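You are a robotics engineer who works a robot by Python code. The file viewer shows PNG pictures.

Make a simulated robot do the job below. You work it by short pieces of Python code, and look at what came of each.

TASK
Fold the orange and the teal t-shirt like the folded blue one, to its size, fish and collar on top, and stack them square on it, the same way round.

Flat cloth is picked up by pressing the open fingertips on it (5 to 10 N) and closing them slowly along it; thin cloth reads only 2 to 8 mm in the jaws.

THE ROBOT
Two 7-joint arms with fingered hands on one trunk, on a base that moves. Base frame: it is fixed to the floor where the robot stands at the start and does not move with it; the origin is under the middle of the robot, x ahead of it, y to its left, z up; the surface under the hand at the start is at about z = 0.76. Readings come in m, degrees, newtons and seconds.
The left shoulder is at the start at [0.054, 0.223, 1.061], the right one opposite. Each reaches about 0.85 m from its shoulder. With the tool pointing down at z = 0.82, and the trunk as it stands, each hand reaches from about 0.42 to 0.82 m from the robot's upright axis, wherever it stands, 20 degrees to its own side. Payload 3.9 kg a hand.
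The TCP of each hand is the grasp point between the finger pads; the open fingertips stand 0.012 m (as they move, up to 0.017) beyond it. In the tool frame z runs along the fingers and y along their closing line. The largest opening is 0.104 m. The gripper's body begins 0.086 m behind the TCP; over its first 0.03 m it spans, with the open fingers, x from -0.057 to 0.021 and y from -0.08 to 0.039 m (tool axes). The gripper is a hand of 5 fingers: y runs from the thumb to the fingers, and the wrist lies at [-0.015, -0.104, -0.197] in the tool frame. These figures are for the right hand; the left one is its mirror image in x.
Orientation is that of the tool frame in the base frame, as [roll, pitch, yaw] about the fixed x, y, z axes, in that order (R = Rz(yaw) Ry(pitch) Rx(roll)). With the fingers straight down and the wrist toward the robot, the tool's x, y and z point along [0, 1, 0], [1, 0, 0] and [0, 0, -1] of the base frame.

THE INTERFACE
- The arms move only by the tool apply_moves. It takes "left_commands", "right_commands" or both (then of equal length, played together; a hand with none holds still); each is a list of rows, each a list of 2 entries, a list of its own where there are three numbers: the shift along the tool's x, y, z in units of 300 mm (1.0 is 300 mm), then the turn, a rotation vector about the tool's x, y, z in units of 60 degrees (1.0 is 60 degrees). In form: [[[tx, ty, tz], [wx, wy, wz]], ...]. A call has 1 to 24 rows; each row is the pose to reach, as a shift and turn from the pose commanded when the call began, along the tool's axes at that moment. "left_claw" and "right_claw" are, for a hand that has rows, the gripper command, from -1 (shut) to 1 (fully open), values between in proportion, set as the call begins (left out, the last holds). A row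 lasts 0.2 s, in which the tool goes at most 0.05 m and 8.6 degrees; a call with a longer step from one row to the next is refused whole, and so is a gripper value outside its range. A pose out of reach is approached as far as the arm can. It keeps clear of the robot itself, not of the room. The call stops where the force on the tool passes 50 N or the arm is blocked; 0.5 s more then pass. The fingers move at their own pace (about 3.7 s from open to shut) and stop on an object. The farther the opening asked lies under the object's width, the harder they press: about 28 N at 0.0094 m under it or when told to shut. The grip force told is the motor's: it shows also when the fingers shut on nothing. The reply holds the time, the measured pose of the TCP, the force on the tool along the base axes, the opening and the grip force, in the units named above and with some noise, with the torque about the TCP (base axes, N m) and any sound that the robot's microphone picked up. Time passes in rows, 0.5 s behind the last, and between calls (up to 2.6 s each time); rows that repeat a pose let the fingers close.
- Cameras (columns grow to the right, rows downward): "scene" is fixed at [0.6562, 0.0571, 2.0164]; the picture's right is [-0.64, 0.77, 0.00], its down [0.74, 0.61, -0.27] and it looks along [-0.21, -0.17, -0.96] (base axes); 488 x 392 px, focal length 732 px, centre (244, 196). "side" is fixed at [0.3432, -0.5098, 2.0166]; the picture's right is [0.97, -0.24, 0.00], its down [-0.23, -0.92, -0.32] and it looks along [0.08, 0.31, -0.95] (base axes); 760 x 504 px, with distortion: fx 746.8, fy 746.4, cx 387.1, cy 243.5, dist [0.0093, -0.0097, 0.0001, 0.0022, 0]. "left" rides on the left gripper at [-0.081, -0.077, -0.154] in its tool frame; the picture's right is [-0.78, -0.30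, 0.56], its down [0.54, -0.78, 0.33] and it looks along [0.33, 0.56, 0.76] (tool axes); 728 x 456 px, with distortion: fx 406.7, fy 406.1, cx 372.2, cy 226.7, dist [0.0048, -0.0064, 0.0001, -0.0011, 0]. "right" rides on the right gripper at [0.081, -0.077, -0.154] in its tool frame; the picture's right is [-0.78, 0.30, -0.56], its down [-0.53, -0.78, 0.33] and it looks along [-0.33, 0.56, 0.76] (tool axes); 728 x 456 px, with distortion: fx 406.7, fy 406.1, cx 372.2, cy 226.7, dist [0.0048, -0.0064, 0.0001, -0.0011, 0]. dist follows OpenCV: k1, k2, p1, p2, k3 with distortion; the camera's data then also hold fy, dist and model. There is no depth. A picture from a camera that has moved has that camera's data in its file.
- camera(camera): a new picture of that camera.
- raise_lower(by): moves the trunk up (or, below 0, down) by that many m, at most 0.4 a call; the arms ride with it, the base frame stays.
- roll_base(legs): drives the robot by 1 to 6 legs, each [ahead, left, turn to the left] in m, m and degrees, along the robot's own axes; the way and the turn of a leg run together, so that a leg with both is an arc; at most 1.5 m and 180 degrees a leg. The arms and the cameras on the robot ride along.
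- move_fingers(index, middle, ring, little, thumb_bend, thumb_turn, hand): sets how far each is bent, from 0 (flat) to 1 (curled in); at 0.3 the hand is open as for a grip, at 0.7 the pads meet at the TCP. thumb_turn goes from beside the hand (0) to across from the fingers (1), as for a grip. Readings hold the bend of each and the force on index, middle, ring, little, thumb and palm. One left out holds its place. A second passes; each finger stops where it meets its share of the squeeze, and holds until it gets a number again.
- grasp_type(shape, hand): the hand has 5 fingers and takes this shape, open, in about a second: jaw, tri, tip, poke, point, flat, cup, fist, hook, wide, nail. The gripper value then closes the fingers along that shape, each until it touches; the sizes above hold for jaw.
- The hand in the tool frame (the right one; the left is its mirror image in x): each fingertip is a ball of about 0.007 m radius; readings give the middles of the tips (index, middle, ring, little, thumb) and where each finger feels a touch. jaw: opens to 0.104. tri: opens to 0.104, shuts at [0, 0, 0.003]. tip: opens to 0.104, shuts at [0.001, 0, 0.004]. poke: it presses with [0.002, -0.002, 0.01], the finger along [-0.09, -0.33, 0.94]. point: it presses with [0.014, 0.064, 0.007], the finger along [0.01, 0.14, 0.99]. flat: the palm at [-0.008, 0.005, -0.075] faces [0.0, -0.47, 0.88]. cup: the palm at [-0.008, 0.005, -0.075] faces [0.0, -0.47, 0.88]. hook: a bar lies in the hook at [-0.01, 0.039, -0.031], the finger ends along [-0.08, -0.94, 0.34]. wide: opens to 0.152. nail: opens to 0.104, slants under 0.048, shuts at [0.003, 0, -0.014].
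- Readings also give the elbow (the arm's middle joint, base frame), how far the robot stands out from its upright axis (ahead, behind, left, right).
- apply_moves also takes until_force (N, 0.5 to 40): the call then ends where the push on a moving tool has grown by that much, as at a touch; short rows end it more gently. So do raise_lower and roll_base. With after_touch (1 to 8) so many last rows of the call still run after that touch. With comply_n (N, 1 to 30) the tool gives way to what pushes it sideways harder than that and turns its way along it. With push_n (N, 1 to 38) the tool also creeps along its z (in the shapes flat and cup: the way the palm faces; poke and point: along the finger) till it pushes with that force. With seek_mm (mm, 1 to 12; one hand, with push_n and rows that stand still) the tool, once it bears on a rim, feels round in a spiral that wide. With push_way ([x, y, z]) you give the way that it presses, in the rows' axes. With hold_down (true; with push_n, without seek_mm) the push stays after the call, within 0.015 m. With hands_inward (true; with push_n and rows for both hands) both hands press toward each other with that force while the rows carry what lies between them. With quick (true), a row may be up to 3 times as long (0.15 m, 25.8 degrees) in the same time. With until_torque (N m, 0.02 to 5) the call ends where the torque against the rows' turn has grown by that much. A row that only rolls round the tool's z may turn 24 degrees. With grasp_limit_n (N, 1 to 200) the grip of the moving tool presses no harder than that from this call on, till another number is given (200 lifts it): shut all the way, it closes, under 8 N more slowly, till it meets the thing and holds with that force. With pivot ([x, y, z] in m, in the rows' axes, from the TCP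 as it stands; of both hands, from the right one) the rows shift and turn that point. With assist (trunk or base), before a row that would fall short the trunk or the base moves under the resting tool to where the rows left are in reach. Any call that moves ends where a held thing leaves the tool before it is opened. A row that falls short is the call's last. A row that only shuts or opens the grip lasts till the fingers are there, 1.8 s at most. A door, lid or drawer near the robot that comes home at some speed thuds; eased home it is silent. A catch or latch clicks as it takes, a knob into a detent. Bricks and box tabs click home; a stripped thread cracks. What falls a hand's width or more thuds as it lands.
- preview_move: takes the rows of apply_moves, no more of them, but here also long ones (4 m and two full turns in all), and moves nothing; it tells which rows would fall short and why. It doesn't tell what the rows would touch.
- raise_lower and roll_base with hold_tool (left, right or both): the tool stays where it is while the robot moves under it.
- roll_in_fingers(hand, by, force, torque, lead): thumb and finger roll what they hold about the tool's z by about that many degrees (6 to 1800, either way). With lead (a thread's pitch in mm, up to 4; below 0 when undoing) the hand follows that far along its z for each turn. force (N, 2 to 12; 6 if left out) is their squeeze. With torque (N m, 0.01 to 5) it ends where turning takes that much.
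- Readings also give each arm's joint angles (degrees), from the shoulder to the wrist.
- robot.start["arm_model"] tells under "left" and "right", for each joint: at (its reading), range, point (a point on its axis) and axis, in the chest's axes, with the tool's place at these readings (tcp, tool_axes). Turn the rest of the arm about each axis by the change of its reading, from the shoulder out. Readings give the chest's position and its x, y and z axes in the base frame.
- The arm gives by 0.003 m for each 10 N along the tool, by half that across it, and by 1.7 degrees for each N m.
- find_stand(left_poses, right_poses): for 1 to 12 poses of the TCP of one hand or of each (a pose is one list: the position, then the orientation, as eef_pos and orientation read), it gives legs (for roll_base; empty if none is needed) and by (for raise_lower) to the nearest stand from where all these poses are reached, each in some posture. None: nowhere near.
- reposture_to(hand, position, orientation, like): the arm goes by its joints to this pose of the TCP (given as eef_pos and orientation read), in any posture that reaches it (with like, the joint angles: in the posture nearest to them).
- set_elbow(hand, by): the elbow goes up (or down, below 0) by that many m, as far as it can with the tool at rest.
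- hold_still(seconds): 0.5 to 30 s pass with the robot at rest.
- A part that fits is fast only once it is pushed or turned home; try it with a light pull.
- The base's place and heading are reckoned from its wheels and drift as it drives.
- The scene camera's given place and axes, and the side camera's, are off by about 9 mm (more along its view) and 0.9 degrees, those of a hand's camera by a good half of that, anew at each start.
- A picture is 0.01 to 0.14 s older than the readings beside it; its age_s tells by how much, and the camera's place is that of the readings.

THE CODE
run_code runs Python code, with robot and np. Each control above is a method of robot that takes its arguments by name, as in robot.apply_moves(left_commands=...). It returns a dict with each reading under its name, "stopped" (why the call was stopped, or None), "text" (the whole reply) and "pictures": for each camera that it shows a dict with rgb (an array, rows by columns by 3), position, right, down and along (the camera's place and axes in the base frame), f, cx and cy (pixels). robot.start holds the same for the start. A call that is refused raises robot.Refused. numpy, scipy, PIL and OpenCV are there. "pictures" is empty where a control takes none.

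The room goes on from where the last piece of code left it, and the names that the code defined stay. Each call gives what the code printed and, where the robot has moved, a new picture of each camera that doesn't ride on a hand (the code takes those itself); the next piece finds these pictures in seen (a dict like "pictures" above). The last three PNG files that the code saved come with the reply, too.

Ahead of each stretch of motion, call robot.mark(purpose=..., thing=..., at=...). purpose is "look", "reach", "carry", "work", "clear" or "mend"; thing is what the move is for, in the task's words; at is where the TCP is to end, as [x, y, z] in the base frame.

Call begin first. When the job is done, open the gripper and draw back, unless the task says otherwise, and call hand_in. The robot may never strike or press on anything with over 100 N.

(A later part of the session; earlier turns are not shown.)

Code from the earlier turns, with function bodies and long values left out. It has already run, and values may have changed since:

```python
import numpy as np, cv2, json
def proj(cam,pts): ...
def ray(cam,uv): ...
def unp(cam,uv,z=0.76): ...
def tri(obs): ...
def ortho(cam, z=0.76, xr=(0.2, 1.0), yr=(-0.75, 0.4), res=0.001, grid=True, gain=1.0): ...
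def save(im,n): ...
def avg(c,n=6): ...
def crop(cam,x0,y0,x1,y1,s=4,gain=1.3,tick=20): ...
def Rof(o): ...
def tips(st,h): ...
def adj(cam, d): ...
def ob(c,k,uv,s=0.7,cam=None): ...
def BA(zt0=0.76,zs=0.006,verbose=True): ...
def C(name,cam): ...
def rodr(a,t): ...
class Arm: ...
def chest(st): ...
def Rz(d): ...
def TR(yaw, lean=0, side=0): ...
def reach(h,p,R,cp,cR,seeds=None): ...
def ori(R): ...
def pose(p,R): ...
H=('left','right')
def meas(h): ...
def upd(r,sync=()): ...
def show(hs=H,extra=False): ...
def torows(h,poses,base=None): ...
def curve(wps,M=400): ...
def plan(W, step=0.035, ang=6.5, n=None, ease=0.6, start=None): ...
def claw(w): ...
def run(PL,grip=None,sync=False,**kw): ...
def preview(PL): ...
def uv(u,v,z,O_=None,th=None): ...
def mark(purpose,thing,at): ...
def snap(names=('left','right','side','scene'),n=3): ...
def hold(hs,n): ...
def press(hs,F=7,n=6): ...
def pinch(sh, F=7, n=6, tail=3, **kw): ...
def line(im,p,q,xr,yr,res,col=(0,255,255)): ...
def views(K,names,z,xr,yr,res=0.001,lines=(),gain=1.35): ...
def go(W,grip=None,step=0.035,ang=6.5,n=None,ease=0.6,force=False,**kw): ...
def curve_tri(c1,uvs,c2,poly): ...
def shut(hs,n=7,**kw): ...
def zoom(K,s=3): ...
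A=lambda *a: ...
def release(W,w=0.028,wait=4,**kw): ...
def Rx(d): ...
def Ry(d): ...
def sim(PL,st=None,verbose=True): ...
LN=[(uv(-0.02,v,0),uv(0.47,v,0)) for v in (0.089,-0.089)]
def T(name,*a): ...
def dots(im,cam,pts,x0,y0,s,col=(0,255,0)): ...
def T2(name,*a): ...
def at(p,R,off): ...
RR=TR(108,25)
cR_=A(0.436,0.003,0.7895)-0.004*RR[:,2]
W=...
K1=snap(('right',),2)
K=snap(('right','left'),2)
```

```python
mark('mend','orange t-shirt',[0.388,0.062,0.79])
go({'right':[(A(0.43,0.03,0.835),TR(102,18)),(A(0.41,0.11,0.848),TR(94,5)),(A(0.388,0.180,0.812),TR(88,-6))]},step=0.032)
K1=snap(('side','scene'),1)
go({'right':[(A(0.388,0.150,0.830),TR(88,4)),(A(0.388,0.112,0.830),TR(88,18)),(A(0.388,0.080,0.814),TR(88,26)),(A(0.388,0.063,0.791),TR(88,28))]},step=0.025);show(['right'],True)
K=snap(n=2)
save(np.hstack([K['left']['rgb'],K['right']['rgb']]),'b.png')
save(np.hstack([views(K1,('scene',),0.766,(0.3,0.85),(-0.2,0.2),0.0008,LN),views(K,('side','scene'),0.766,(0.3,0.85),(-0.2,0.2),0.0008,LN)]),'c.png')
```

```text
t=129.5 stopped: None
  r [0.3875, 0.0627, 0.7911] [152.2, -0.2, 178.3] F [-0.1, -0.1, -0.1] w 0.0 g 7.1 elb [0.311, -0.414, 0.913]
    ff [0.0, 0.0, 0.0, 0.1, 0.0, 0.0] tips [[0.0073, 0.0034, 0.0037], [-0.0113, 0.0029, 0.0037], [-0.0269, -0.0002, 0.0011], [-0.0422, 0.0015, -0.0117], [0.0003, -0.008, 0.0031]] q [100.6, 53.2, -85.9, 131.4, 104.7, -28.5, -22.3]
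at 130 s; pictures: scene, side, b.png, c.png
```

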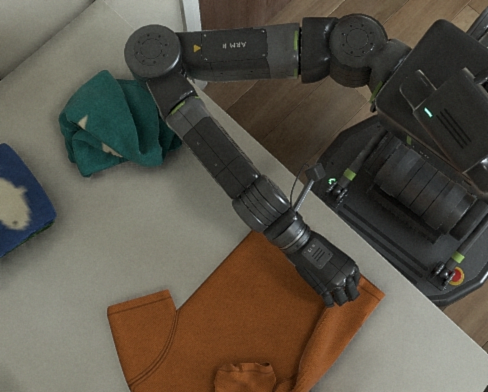

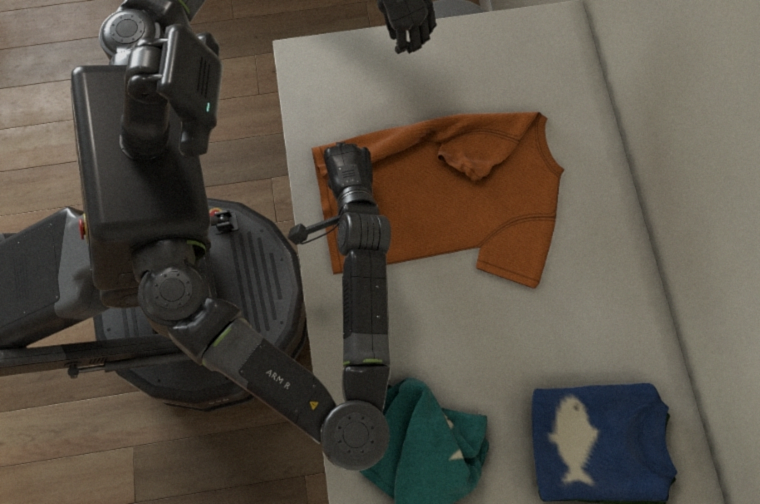

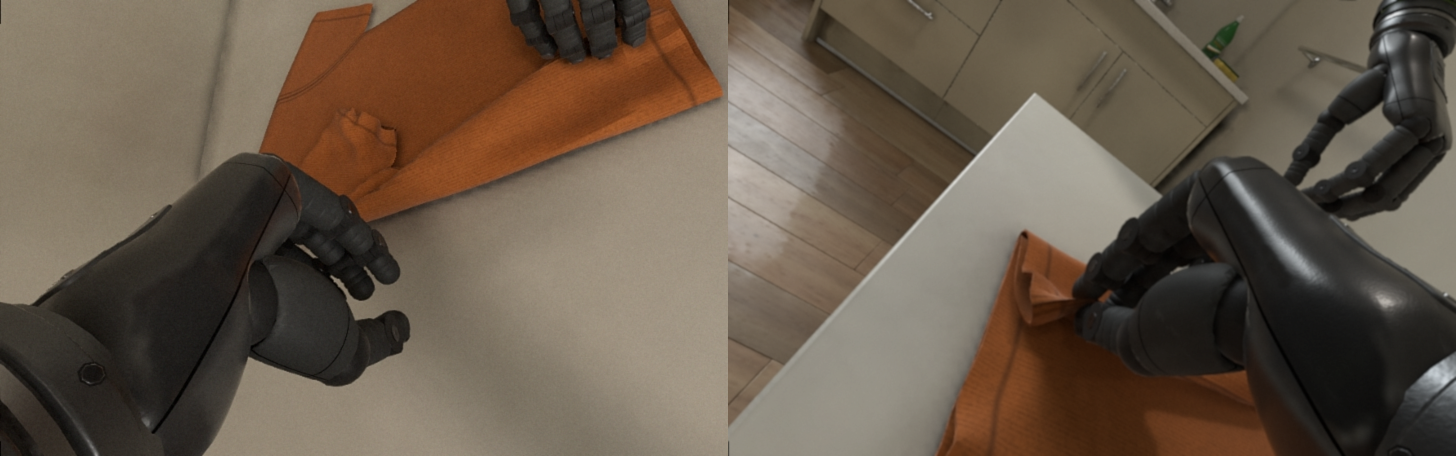

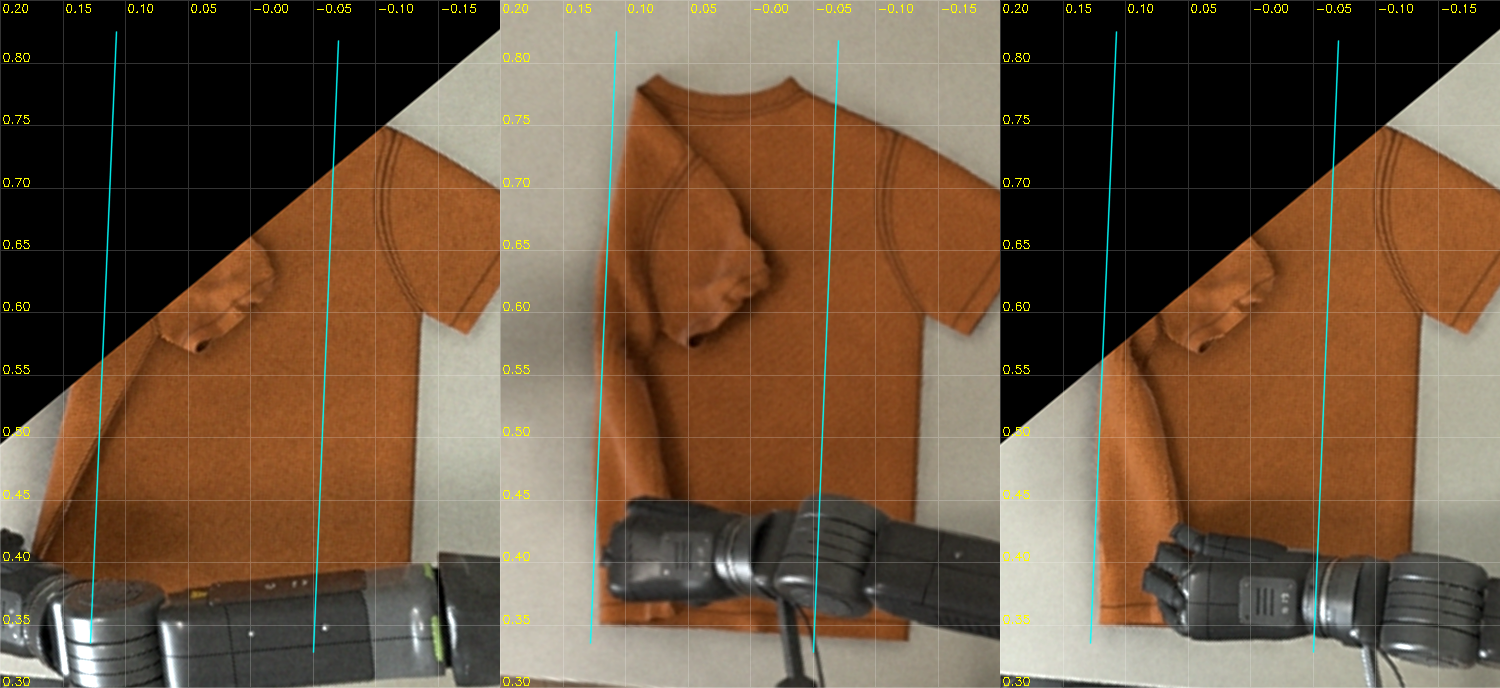

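```python
mark('mend','orange t-shirt',[0.655,0.0,0.785])
go({'left':[(A(0.61,0.12,0.875),TR(-60)),(A(0.655,0.01,0.835),TR(-45))]},grip={'left':0.032},step=0.035);show(['left'])
K0=K;K=snap(n=4)
save(crop(K['left'],330,180,630,420,4,1.9,20),'a.png')
save(np.hstack([crop(K['scene'],200,330,300,392,8,1.6,10),crop(K0['side'],420,125,520,187,8,1.6,10)]),'b.png')
```

```text
t=132.8 stopped: None
  l [0.6541, 0.0103, 0.8323] [-179.9, -0.1, 44.8] F [-0.2, 0.2, -0.4] w 0.0318 g 0.0 elb [0.424, 0.342, 0.965]
at 133 s; pictures: scene, side, a.png, b.png
```

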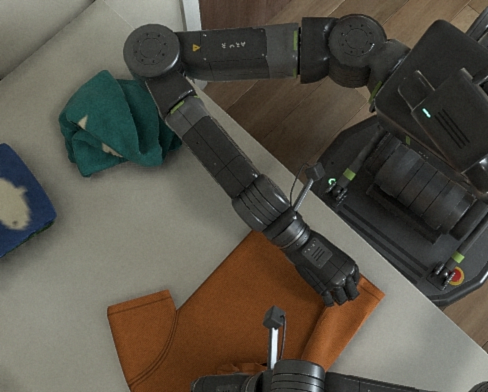

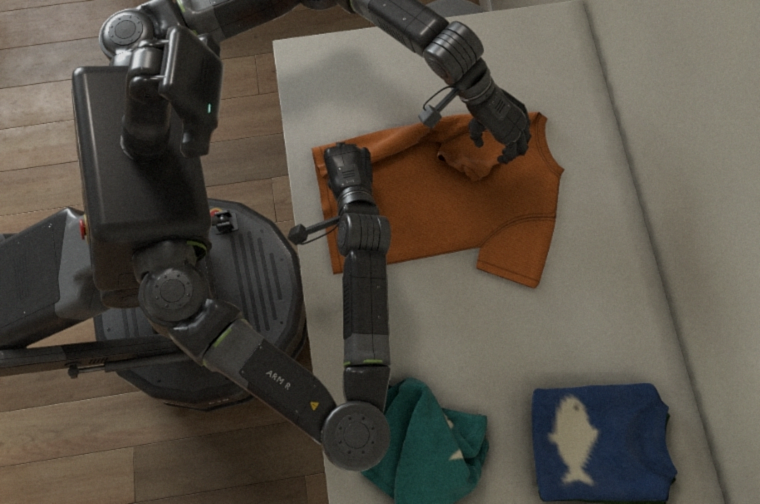

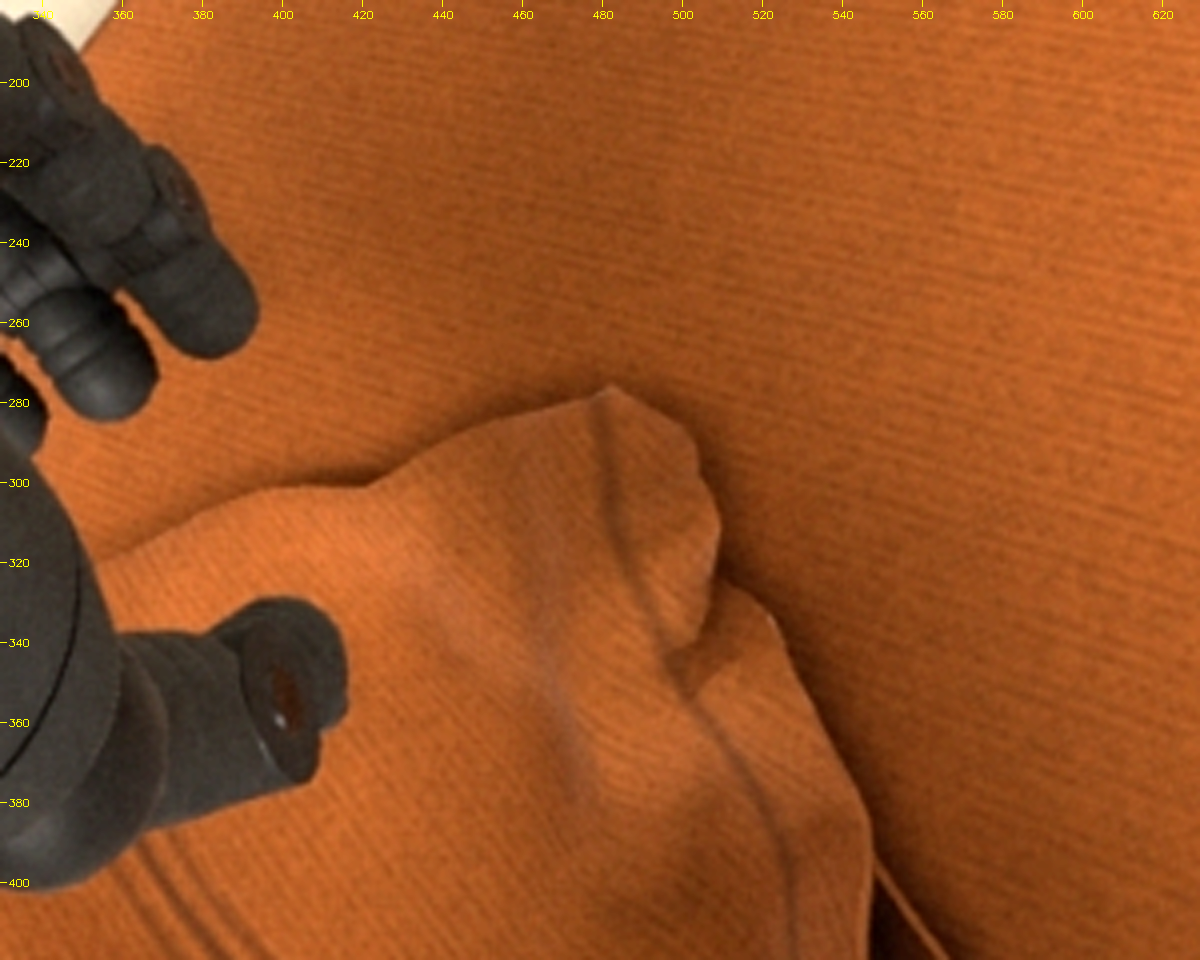

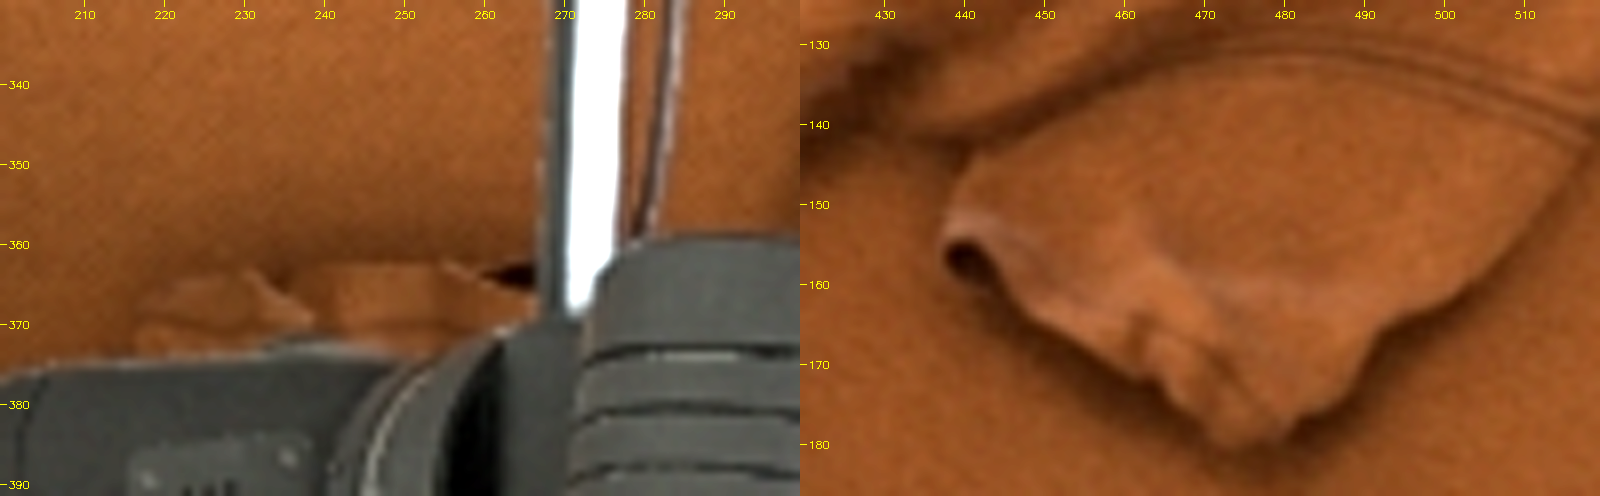

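```python
T2('tip',(K['left'],(482,276)),(K0['side'],(478.5,180.3)))
T2('notch top edge',(K['left'],(421,301)),(K0['side'],(491.8,165.8)))
T2('cuff notch',(K['left'],(509,324)),(K0['side'],(464,172.3)),(K['scene'],(234,363.5)))
T2('stitch kink',(K['left'],(498,350)),(K0['side'],(463,164.5)))
for o in curve_tri(K['left'],[(400,301),(440,290),(460,282)],K0['side'],[(503,160),(492,165.8),(489,171),(486,175.5),(480,179)]): print(o)
print(unp(K0['side'],[(539,113),(545.5,118),(563.5,171)],0.765))
```

```text
tip [ 0.6298 -0.0219  0.7805] [array([ 1.7, -0. ]), array([ 0.4, -0.3])]
notch top edge [0.6621 0.0014 0.7783] [array([ 2.8, -0.6]), array([ 0.6, -0.8])]
cuff notch [ 0.6071 -0.0022  0.7847] [array([ 2. , -2.6]), array([ 0. , -0.2]), array([0.4, 0.7])]
stitch kink [0.61   0.0135 0.7825] [array([0.2, 0. ]), array([ 0., -0.])]
(array([0.68  , 0.0064, 0.775 ]), np.float64(0.1))
(array([ 0.6538, -0.0074,  0.7785]), np.float64(0.0))
(array([ 0.6441, -0.0155,  0.7765]), np.float64(0.1))
[[ 0.78009864  0.08840499  0.765     ]
 [ 0.78868743  0.07546432  0.765     ]
 [ 0.78751875 -0.03565204  0.765     ]]
at 133 s; pictures: none, as the robot has not moved
```

```python
RL=TR(-58,-14);cL=A(0.638,-0.005,0.7795)-0.004*RL[:,2]
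mark('mend','orange t-shirt',cL)
go({'left':[(cL+[0.003,-0.005,0.018],RL),(cL+[0.002,-0.003,0.005],RL),(cL,RL)]},step=0.018)
K1=snap(('left',),2)
shut(['left'],n=9,grasp_limit_n=7);show(['left'],True)
K=snap(('left',),2)
save(np.hstack([crop(K1['left'],280,200,560,420,3,1.8,50),crop(K['left'],280,200,560,420,3,1.8,50)]),'a.png')
```

```text
t=138.0 stopped: None
  l [0.6372, -0.005, 0.7809] [-165.9, 0.1, 31.9] F [-0.1, 0.0, 0.5] w 0.0 g 6.9 elb [0.43, 0.282, 0.953]
    ff [0.0, 0.0, 0.1, 0.0, 0.0, 0.0] tips [[-0.0062, 0.0024, 0.0041], [0.0102, 0.0006, 0.0047], [0.027, -0.0002, -0.0006], [0.0429, 0.0023, -0.0129], [-0.0005, -0.0114, 0.0037]] q [110.3, 3.3, -79.8, 58.4, 86.9, -76.4, -3.2]
at 138 s; pictures: scene, side, a.png
```

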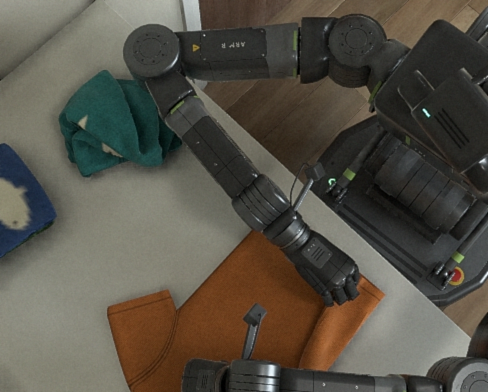

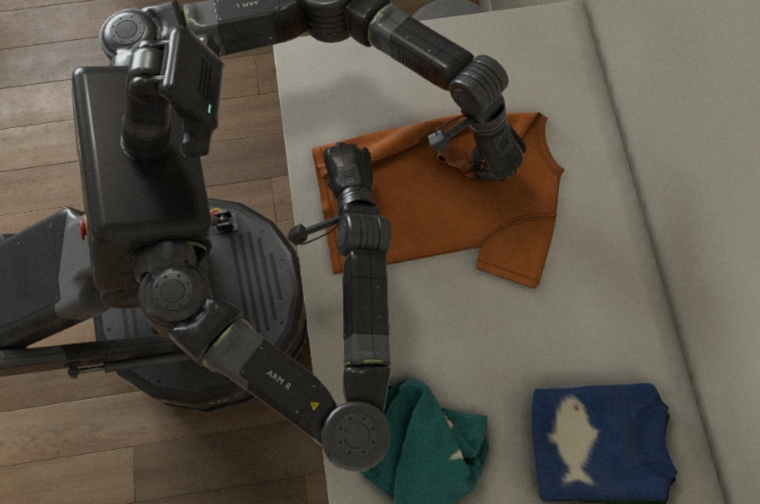

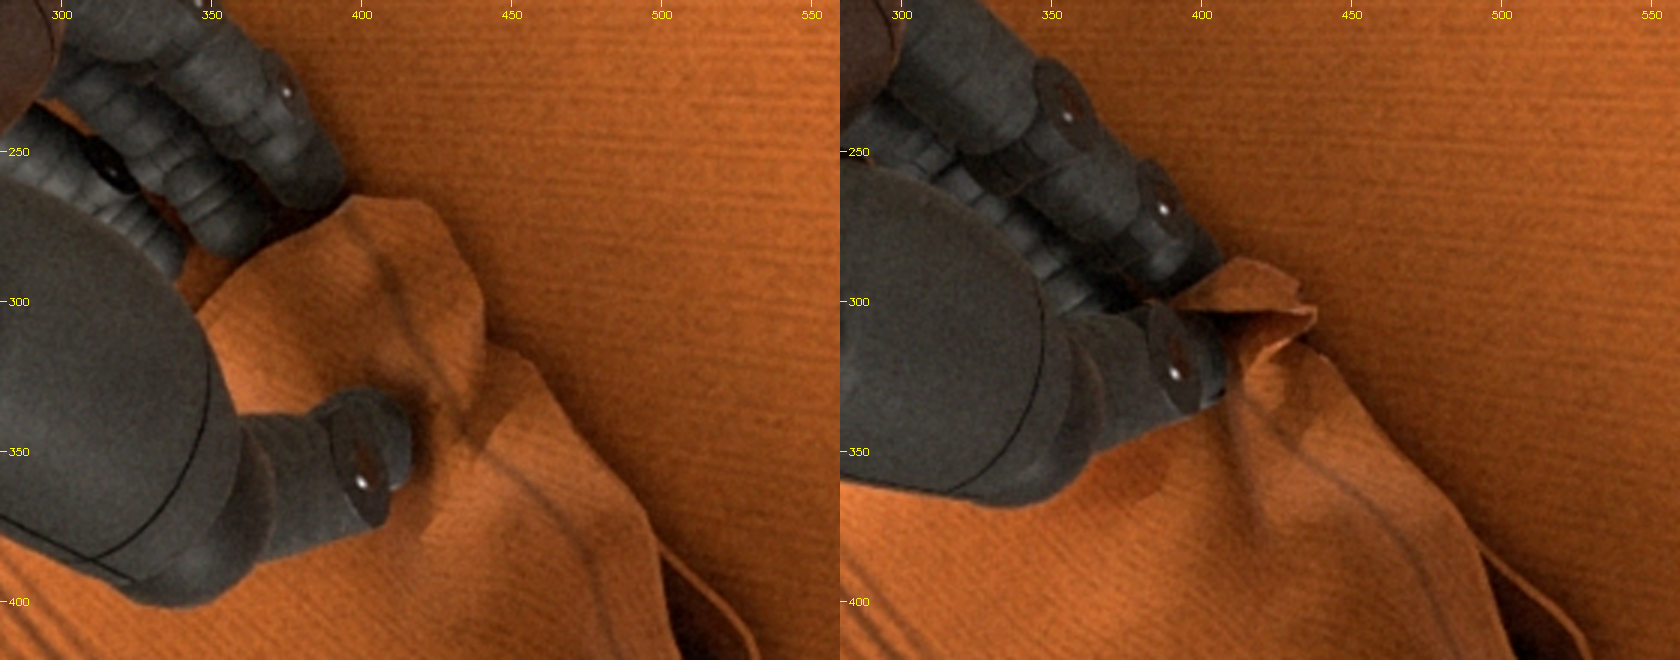

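```python
O=np.array([0.345,0.039]);TH=-2.3
LN=[(uv(-0.02,v,0),uv(0.47,v,0)) for v in (0.088,-0.088)]
mark('work','orange t-shirt',[0.69,-0.008,0.787])
go({'left':[(A(0.655,0.025,0.835),TR(-58,-10)),(A(0.692,0.105,0.876),TR(-62,-4)),(A(0.694,0.045,0.845),TR(-60,-4)),(A(0.690,-0.006,0.788),TR(-55,-6))],
    'right':[(A(0.388,0.070,0.802),TR(88,26)),(A(0.390,0.090,0.817),TR(88,22)),(A(0.390,0.075,0.808),TR(88,26)),(A(0.390,0.066,0.791),TR(88,26))]},step=0.028);show()
K=snap(n=2)
save(np.hstack([K['left']['rgb'],K['right']['rgb']]),'b.png')
save(views(K,('side','scene','left'),0.766,(0.3,0.85),(-0.2,0.2),0.0008,LN),'c.png')
```

```text
t=142.1 stopped: None
  l [0.6892, -0.0051, 0.7853] [-173.8, 0.0, 34.9] F [-0.3, 0.5, -0.2] w 0.0 g 6.9 elb [0.43, 0.275, 0.947]
  r [0.3894, 0.0659, 0.7914] [154.2, 0.0, 178.3] F [-0.3, -0.1, 0.1] w 0.0 g 6.5 elb [0.32, -0.407, 0.923]
at 142 s; pictures: scene, side, b.png, c.png
```

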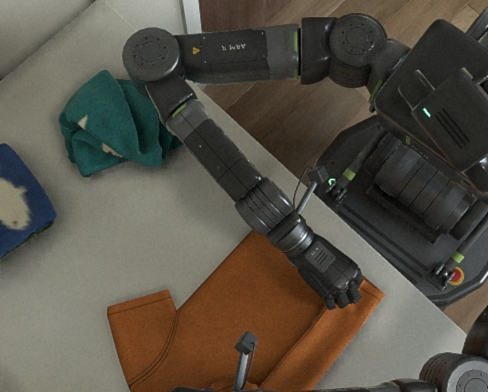

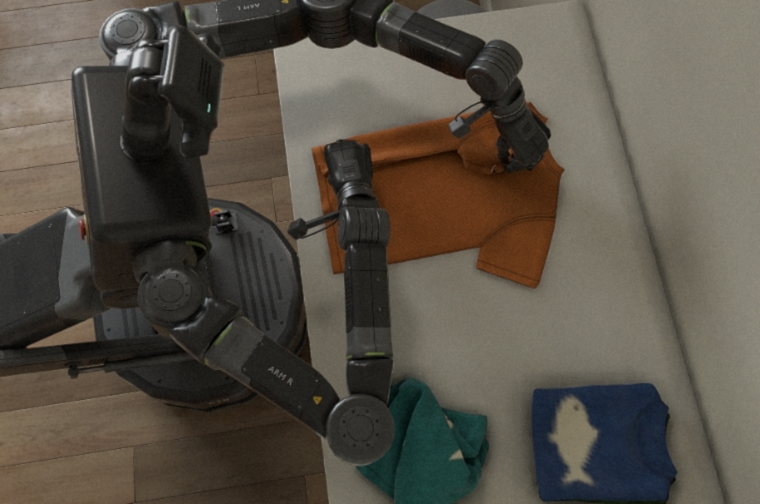

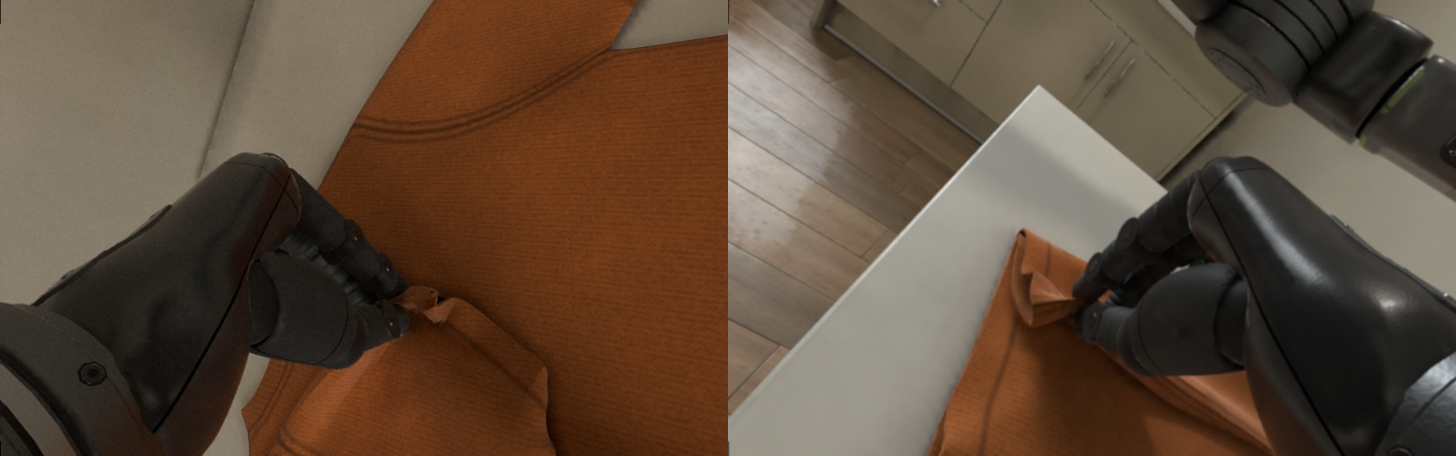

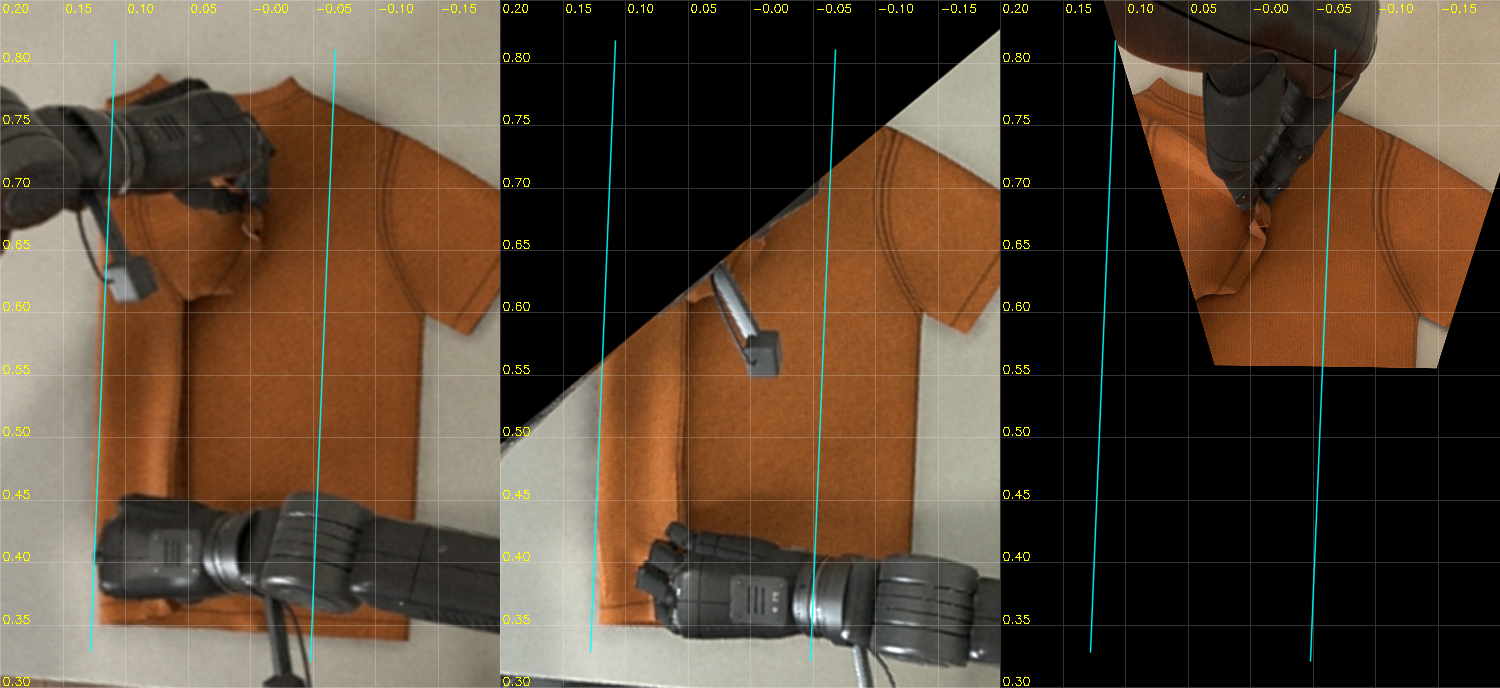

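```python
mark('work','orange t-shirt',[0.689,-0.014,0.786])
go({'left':[(A(0.689,-0.014,0.787),TR(-55,-6))]},n=2)
mark('clear','orange t-shirt',[0.68,-0.015,0.83])
release({'left':[(A(0.689,-0.016,0.806),TR(-55,-4)),(A(0.682,-0.015,0.83),TR(-52,0))],
         'right':[(A(0.390,0.060,0.810),TR(88,24)),(A(0.395,0.045,0.835),TR(84,18))]},w=0.036,wait=5,step=0.02);show()
K=snap(n=2)
save(np.hstack([K['left']['rgb'],K['right']['rgb']]),'b.png')
save(views(K,('side','scene','right'),0.766,(0.3,0.85),(-0.25,0.2),0.0008,LN),'c.png')
```

```text
t=146.2 stopped: None
  l [0.6813, -0.0147, 0.8274] [-179.6, 0.0, 37.8] F [-0.3, 0.4, 0.0] w 0.0366 g 0.0 elb [0.43, 0.299, 0.962]
  r [0.3947, 0.0449, 0.8359] [162.0, -0.4, 174.2] F [-0.3, -0.2, -0.1] w 0.037 g 0.2 elb [0.319, -0.408, 0.968]
at 146 s; pictures: scene, side, b.png, c.png
```

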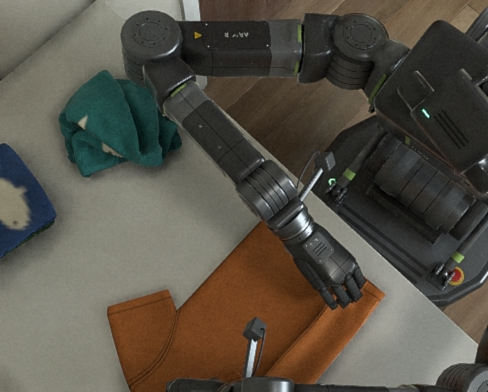

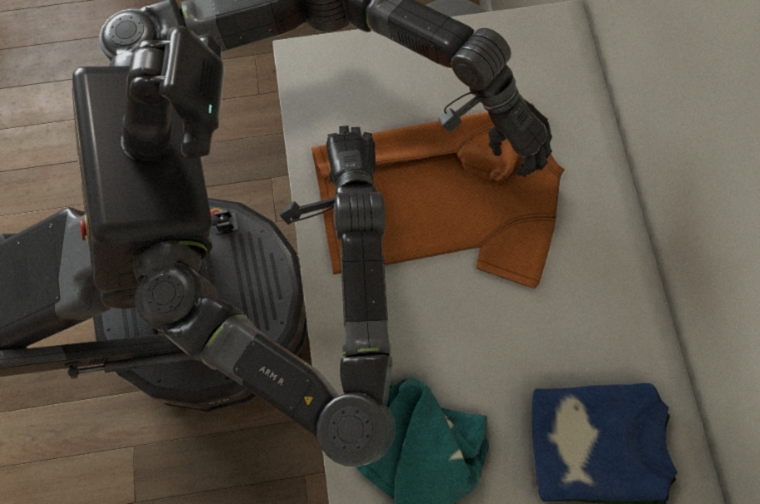

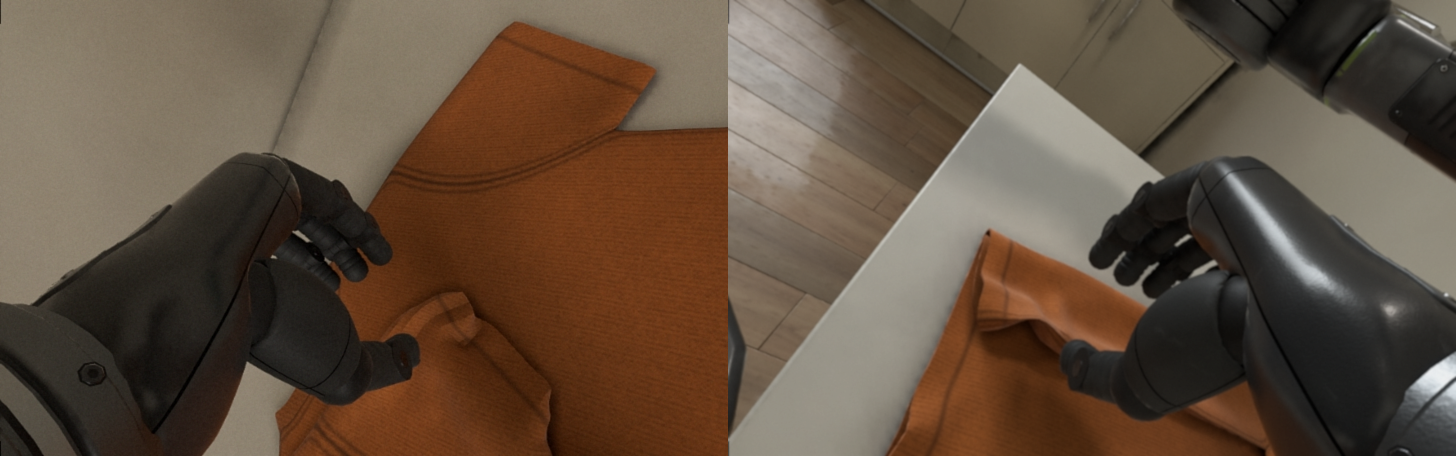

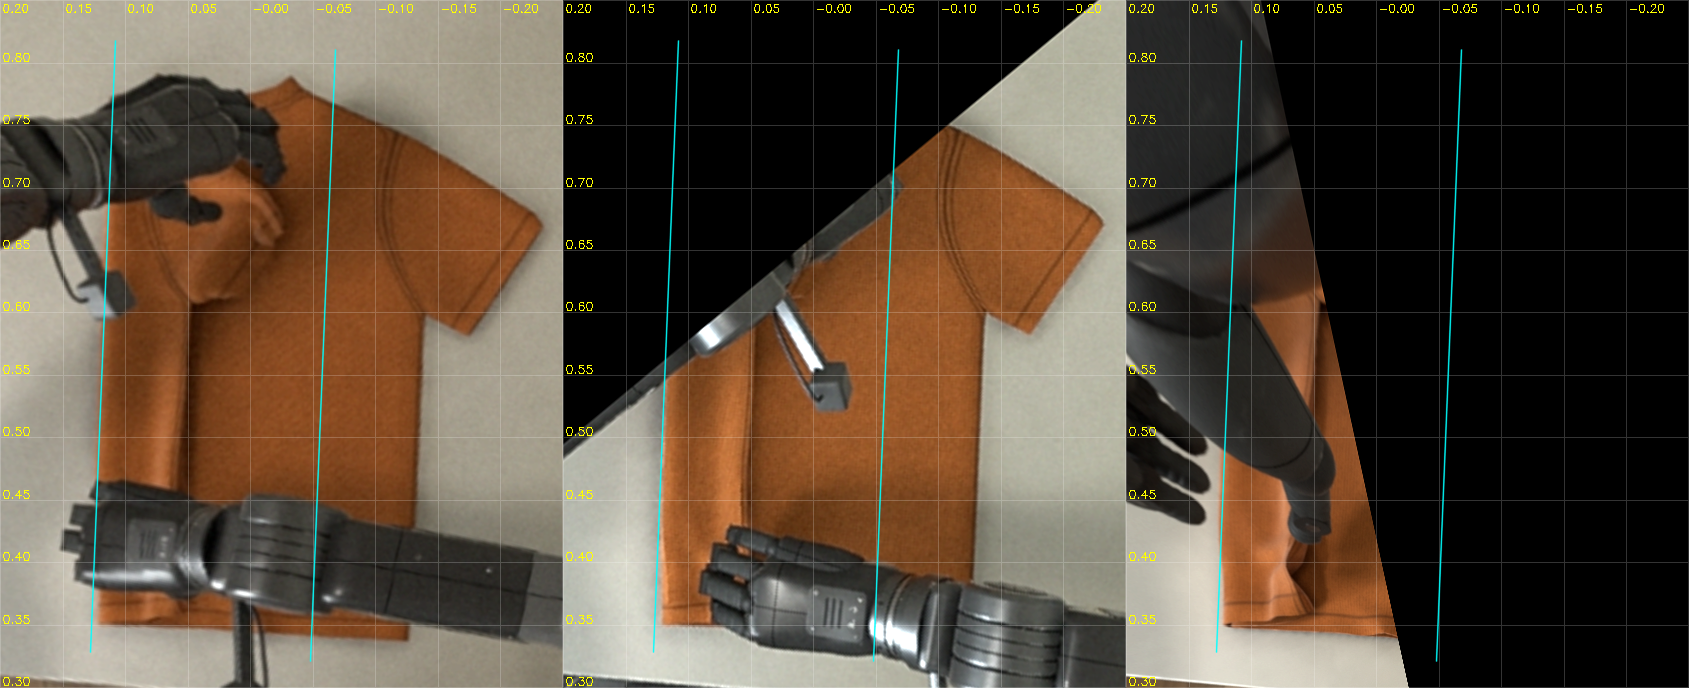

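```python
gR=A(0.660,-0.214,0.815);gL=A(0.362,-0.109,0.815)
W={'right':[(A(0.42,-0.07,0.875),TR(70,8)),(A(0.50,-0.20,0.88),TR(58,2)),(A(0.61,-0.23,0.86),TR(55)),(gR,TR(55))],
   'left':[(A(0.63,0.05,0.875),TR(-62)),(A(0.52,0.09,0.88),TR(-78)),(A(0.39,0.0,0.86),TR(-90)),(gL,TR(-92))]}
PL=plan(W,step=0.04);print(len(PL['left']));sim(PL)
mark('reach','orange t-shirt',[0.66,-0.214,0.773])
go(W,grip={'left':0.023,'right':0.023},step=0.04);show(extra=True)
K=snap(n=3)
save(np.hstack([views(K,('right',),0.763,(0.55,0.75),(-0.29,-0.09),0.0003),views(K,('left',),0.763,(0.28,0.48),(-0.2,0.0),0.0003)]),'c.png')
```

```text
19
right elbow min z 0.968 min y -0.471 end [ 0.328 -0.402  0.968] wrist end [ 0.631 -0.281  0.968] minz 0.968 q [116.  50. -88.  72. 113. -67. -36.] err 0.0002
left elbow min z 0.951 min y 0.287 end [0.433 0.287 0.951] wrist end [ 0.379 -0.038  0.968] minz 0.968 q [110.   4. -78. 108.  87. -65.  13.] err 0.0002
t=150.4 stopped: None
  l [0.36, -0.1072, 0.8121] [-179.6, 0.1, -2.3] F [0.3, 0.3, -0.3] w 0.0236 g 0.0 elb [0.43, 0.289, 0.954]
    ff [0.0, 0.0, 0.0, 0.1, 0.0, 0.0] tips [[-0.0066, 0.0184, 0.0039], [0.0116, 0.0188, 0.0036], [0.0273, 0.0196, -0.0009], [0.0439, 0.0209, -0.0116], [0.0004, -0.0193, 0.0027]] q [110.4, 4.5, -78.4, 108.2, 87.1, -64.8, 13.0]
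  r [0.6598, -0.2134, 0.8148] [-179.8, -0.1, 145.4] F [-0.1, -0.3, 0.3] w 0.0232 g 0.1 elb [0.326, -0.401, 0.969]
    ff [0.0, 0.0, 0.0, 0.0, 0.0, 0.0] tips [[0.0058, 0.0184, 0.0051], [-0.0107, 0.0181, 0.0044], [-0.0279, 0.019, 0.0001], [-0.0432, 0.0218, -0.012], [-0.0003, -0.0192, 0.0029]] q [115.5, 49.9, -87.2, 72.1, 112.2, -68.0, -35.6]
at 150 s; pictures: scene, side, c.png
```

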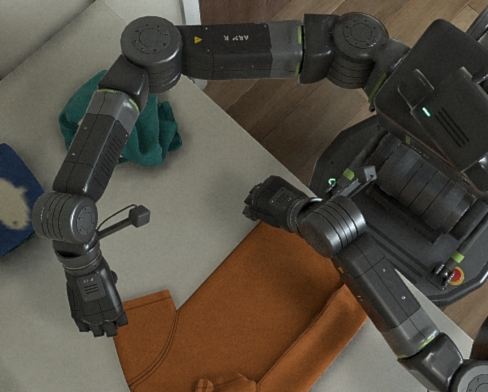

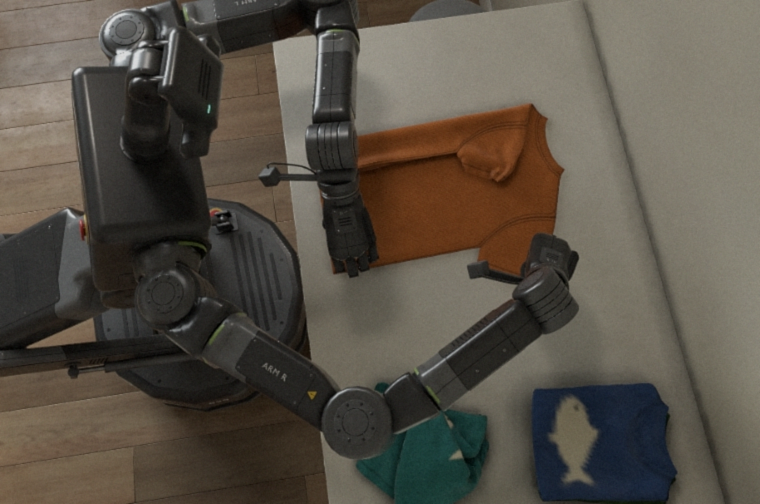

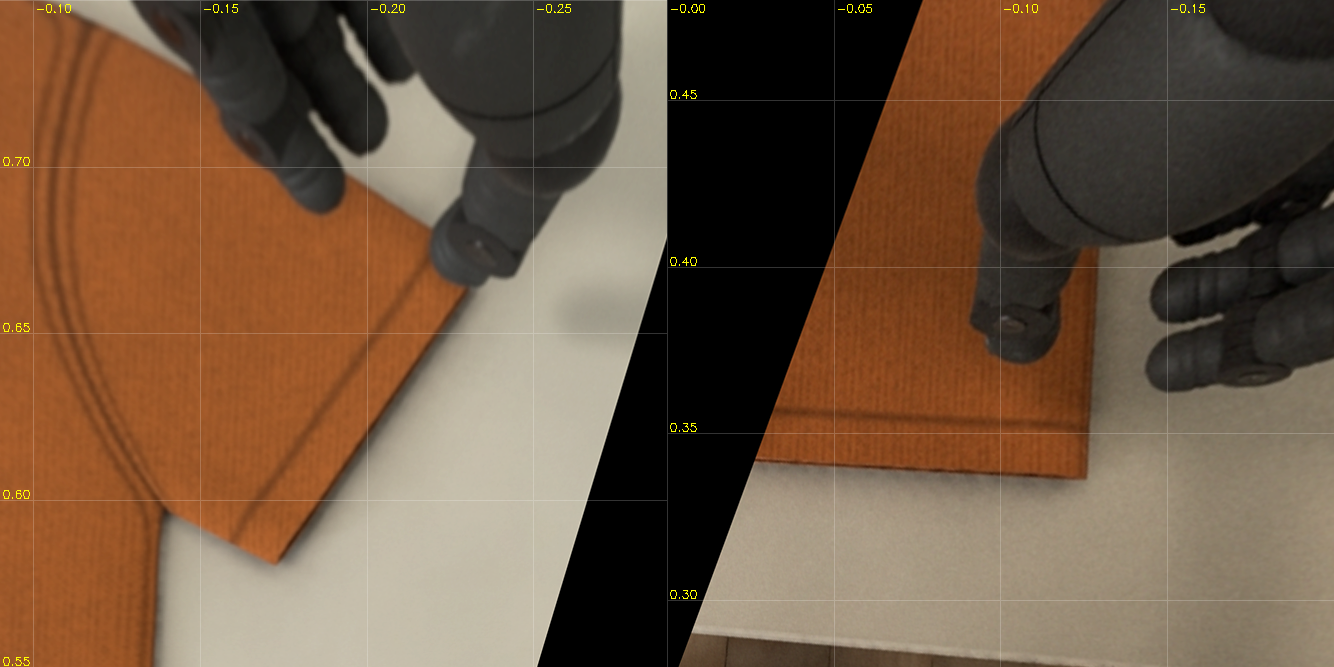

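```python
gR=A(0.6675,-0.2062,0.776);gL=A(0.3575,-0.1055,0.776)
mark('reach','orange t-shirt',gR)
go({'right':[(gR+[0,0,0.015],TR(55.5)),(gR,TR(55.5))],'left':[(gL+[0,0,0.015],TR(-92)),(gL,TR(-92))]},step=0.02)
press(H,6,4);show()
K1=snap(('left','right'),2)
mark('work','orange t-shirt',gR)
pinch({'left':-0.004,'right':0.004},F=6,n=6,tail=2,grasp_limit_n=7);show(extra=True)
K=snap(('left','right'),2)
save(np.vstack([zoom(K1),zoom(K)]),'a.png')
```

```text
t=153.1 stopped: None
  l [0.3557, -0.1041, 0.7732] [-179.7, 0.1, -2.3] F [-0.5, 0.8, 8.0] w 0.0215 g 0.0 elb [0.43, 0.294, 0.93]
  r [0.6672, -0.2048, 0.7728] [-179.9, -0.1, 145.4] F [-0.7, -0.8, 6.5] w 0.0236 g 0.1 elb [0.333, -0.396, 0.95]
t=156.1 stopped: None
  l [0.3556, -0.1007, 0.7735] [-179.8, 0.0, -2.4] F [0.2, -1.4, 5.7] w 0.0 g 7.2 elb [0.43, 0.298, 0.929]
    ff [0.0, 0.0, 0.0, 0.0, 0.0, 0.1] tips [[-0.0077, 0.0037, 0.0045], [0.0116, 0.0037, 0.0042], [0.0282, -0.0002, 0.0006], [0.0438, 0.0013, -0.0124], [0.0001, -0.0081, 0.0047]] q [106.2, 6.2, -81.9, 111.1, 81.7, -62.3, 13.9]
  r [0.6694, -0.2019, 0.7738] [-179.8, -0.1, 145.4] F [-1.1, -1.6, 6.1] w 0.0 g 7.6 elb [0.335, -0.394, 0.95]
    ff [0.0, 0.0, 0.0, 0.0, 0.1, 0.0] tips [[0.006, 0.0023, 0.0041], [-0.011, 0.0024, 0.0044], [-0.0276, -0.0004, 0.0011], [-0.0432, 0.002, -0.0118], [-0.0011, -0.0105, 0.0043]] q [110.6, 48.1, -86.8, 71.1, 110.5, -63.8, -36.5]
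at 156 s; pictures: scene, side, a.png
```

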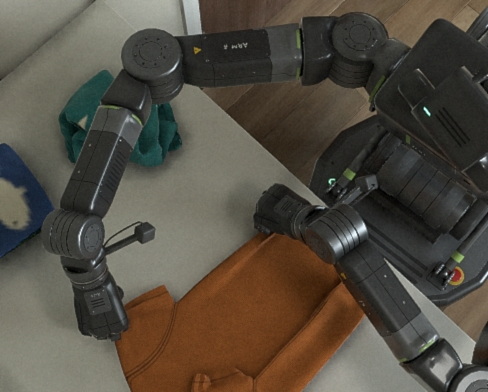

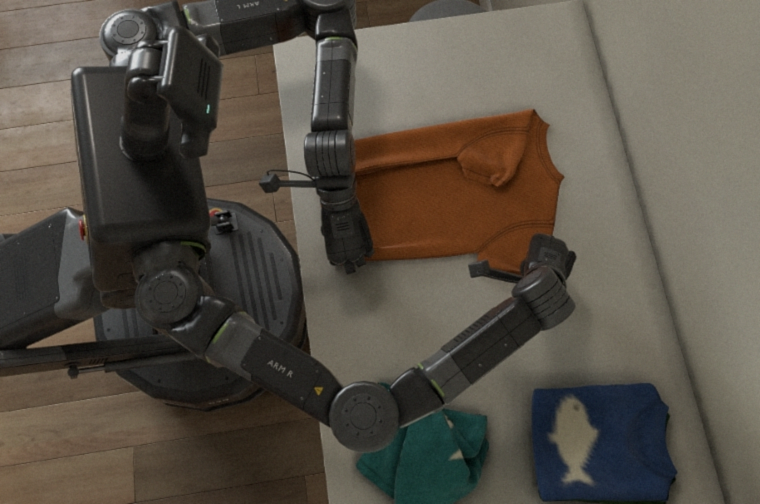

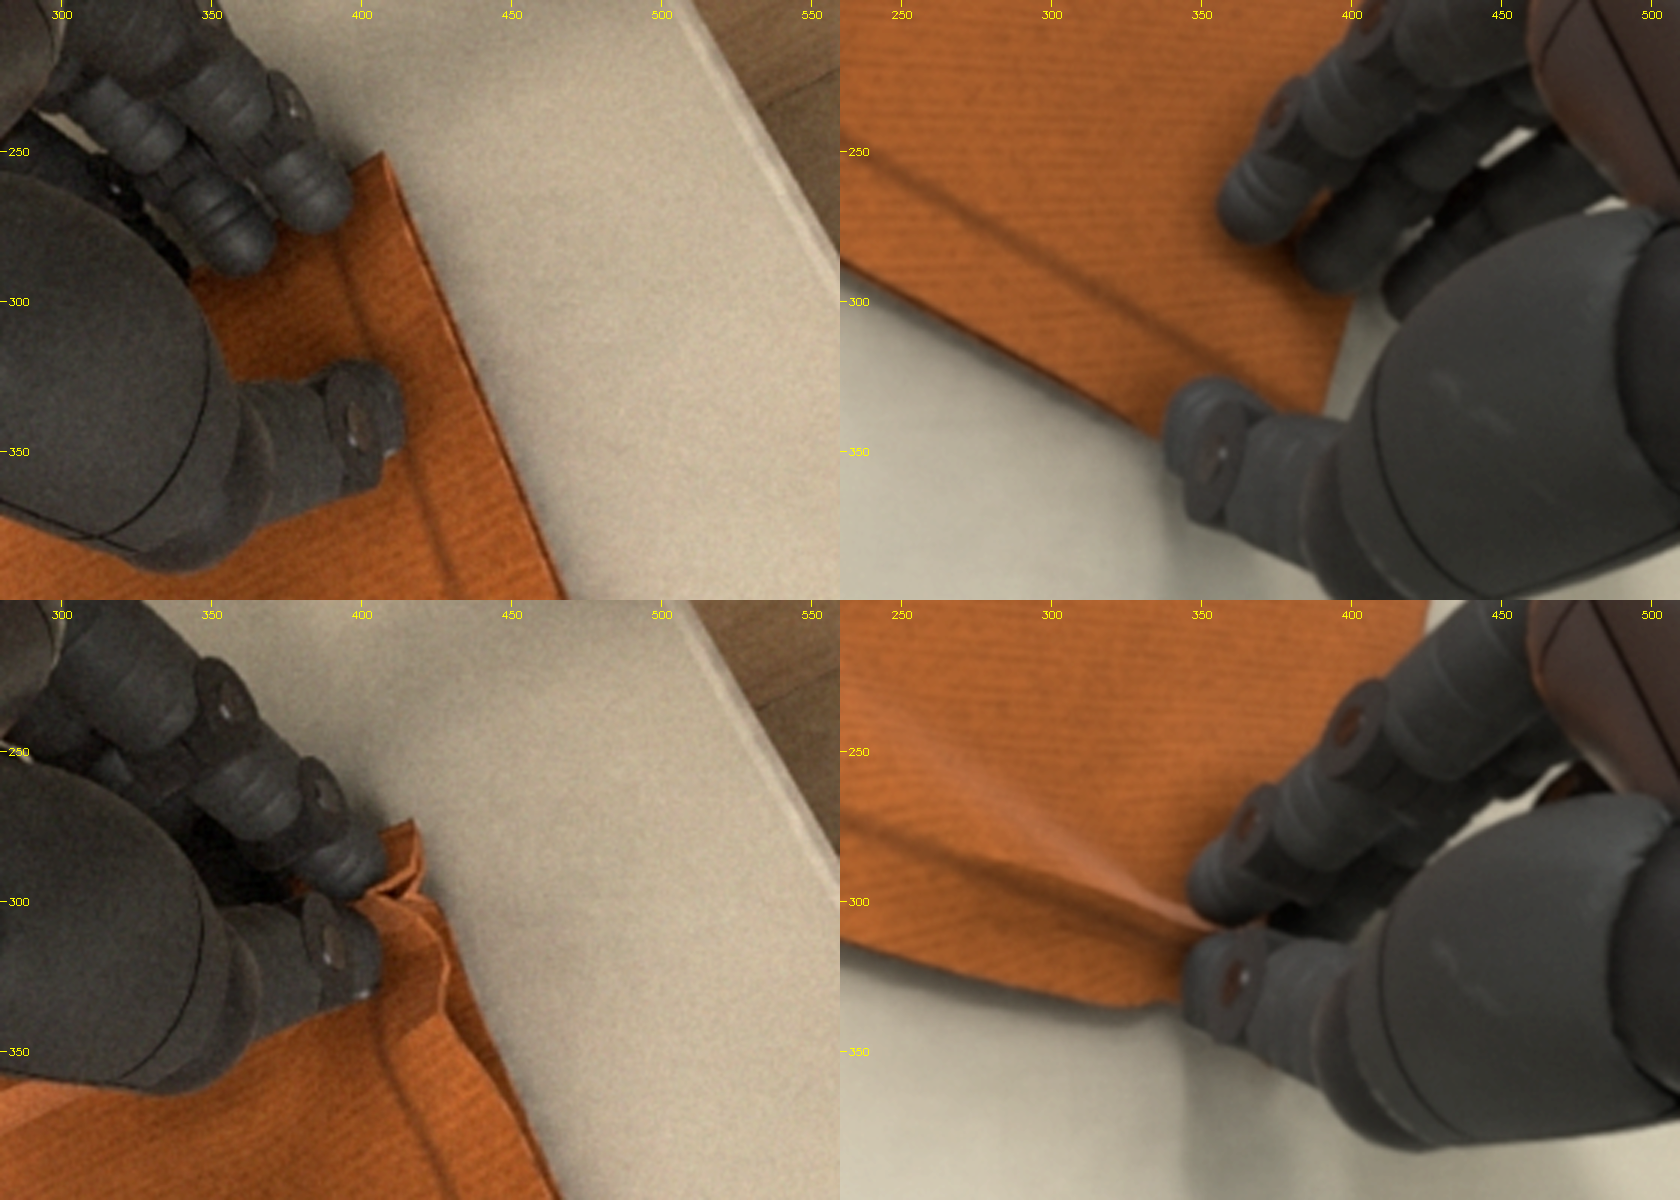

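```python
K=snap(('side','scene'),3)
save(views(K,('side','scene'),0.765,(0.3,0.85),(-0.25,0.2),0.0006,LN),'c.png')
```

```text
at 156 s; pictures: c.png
```

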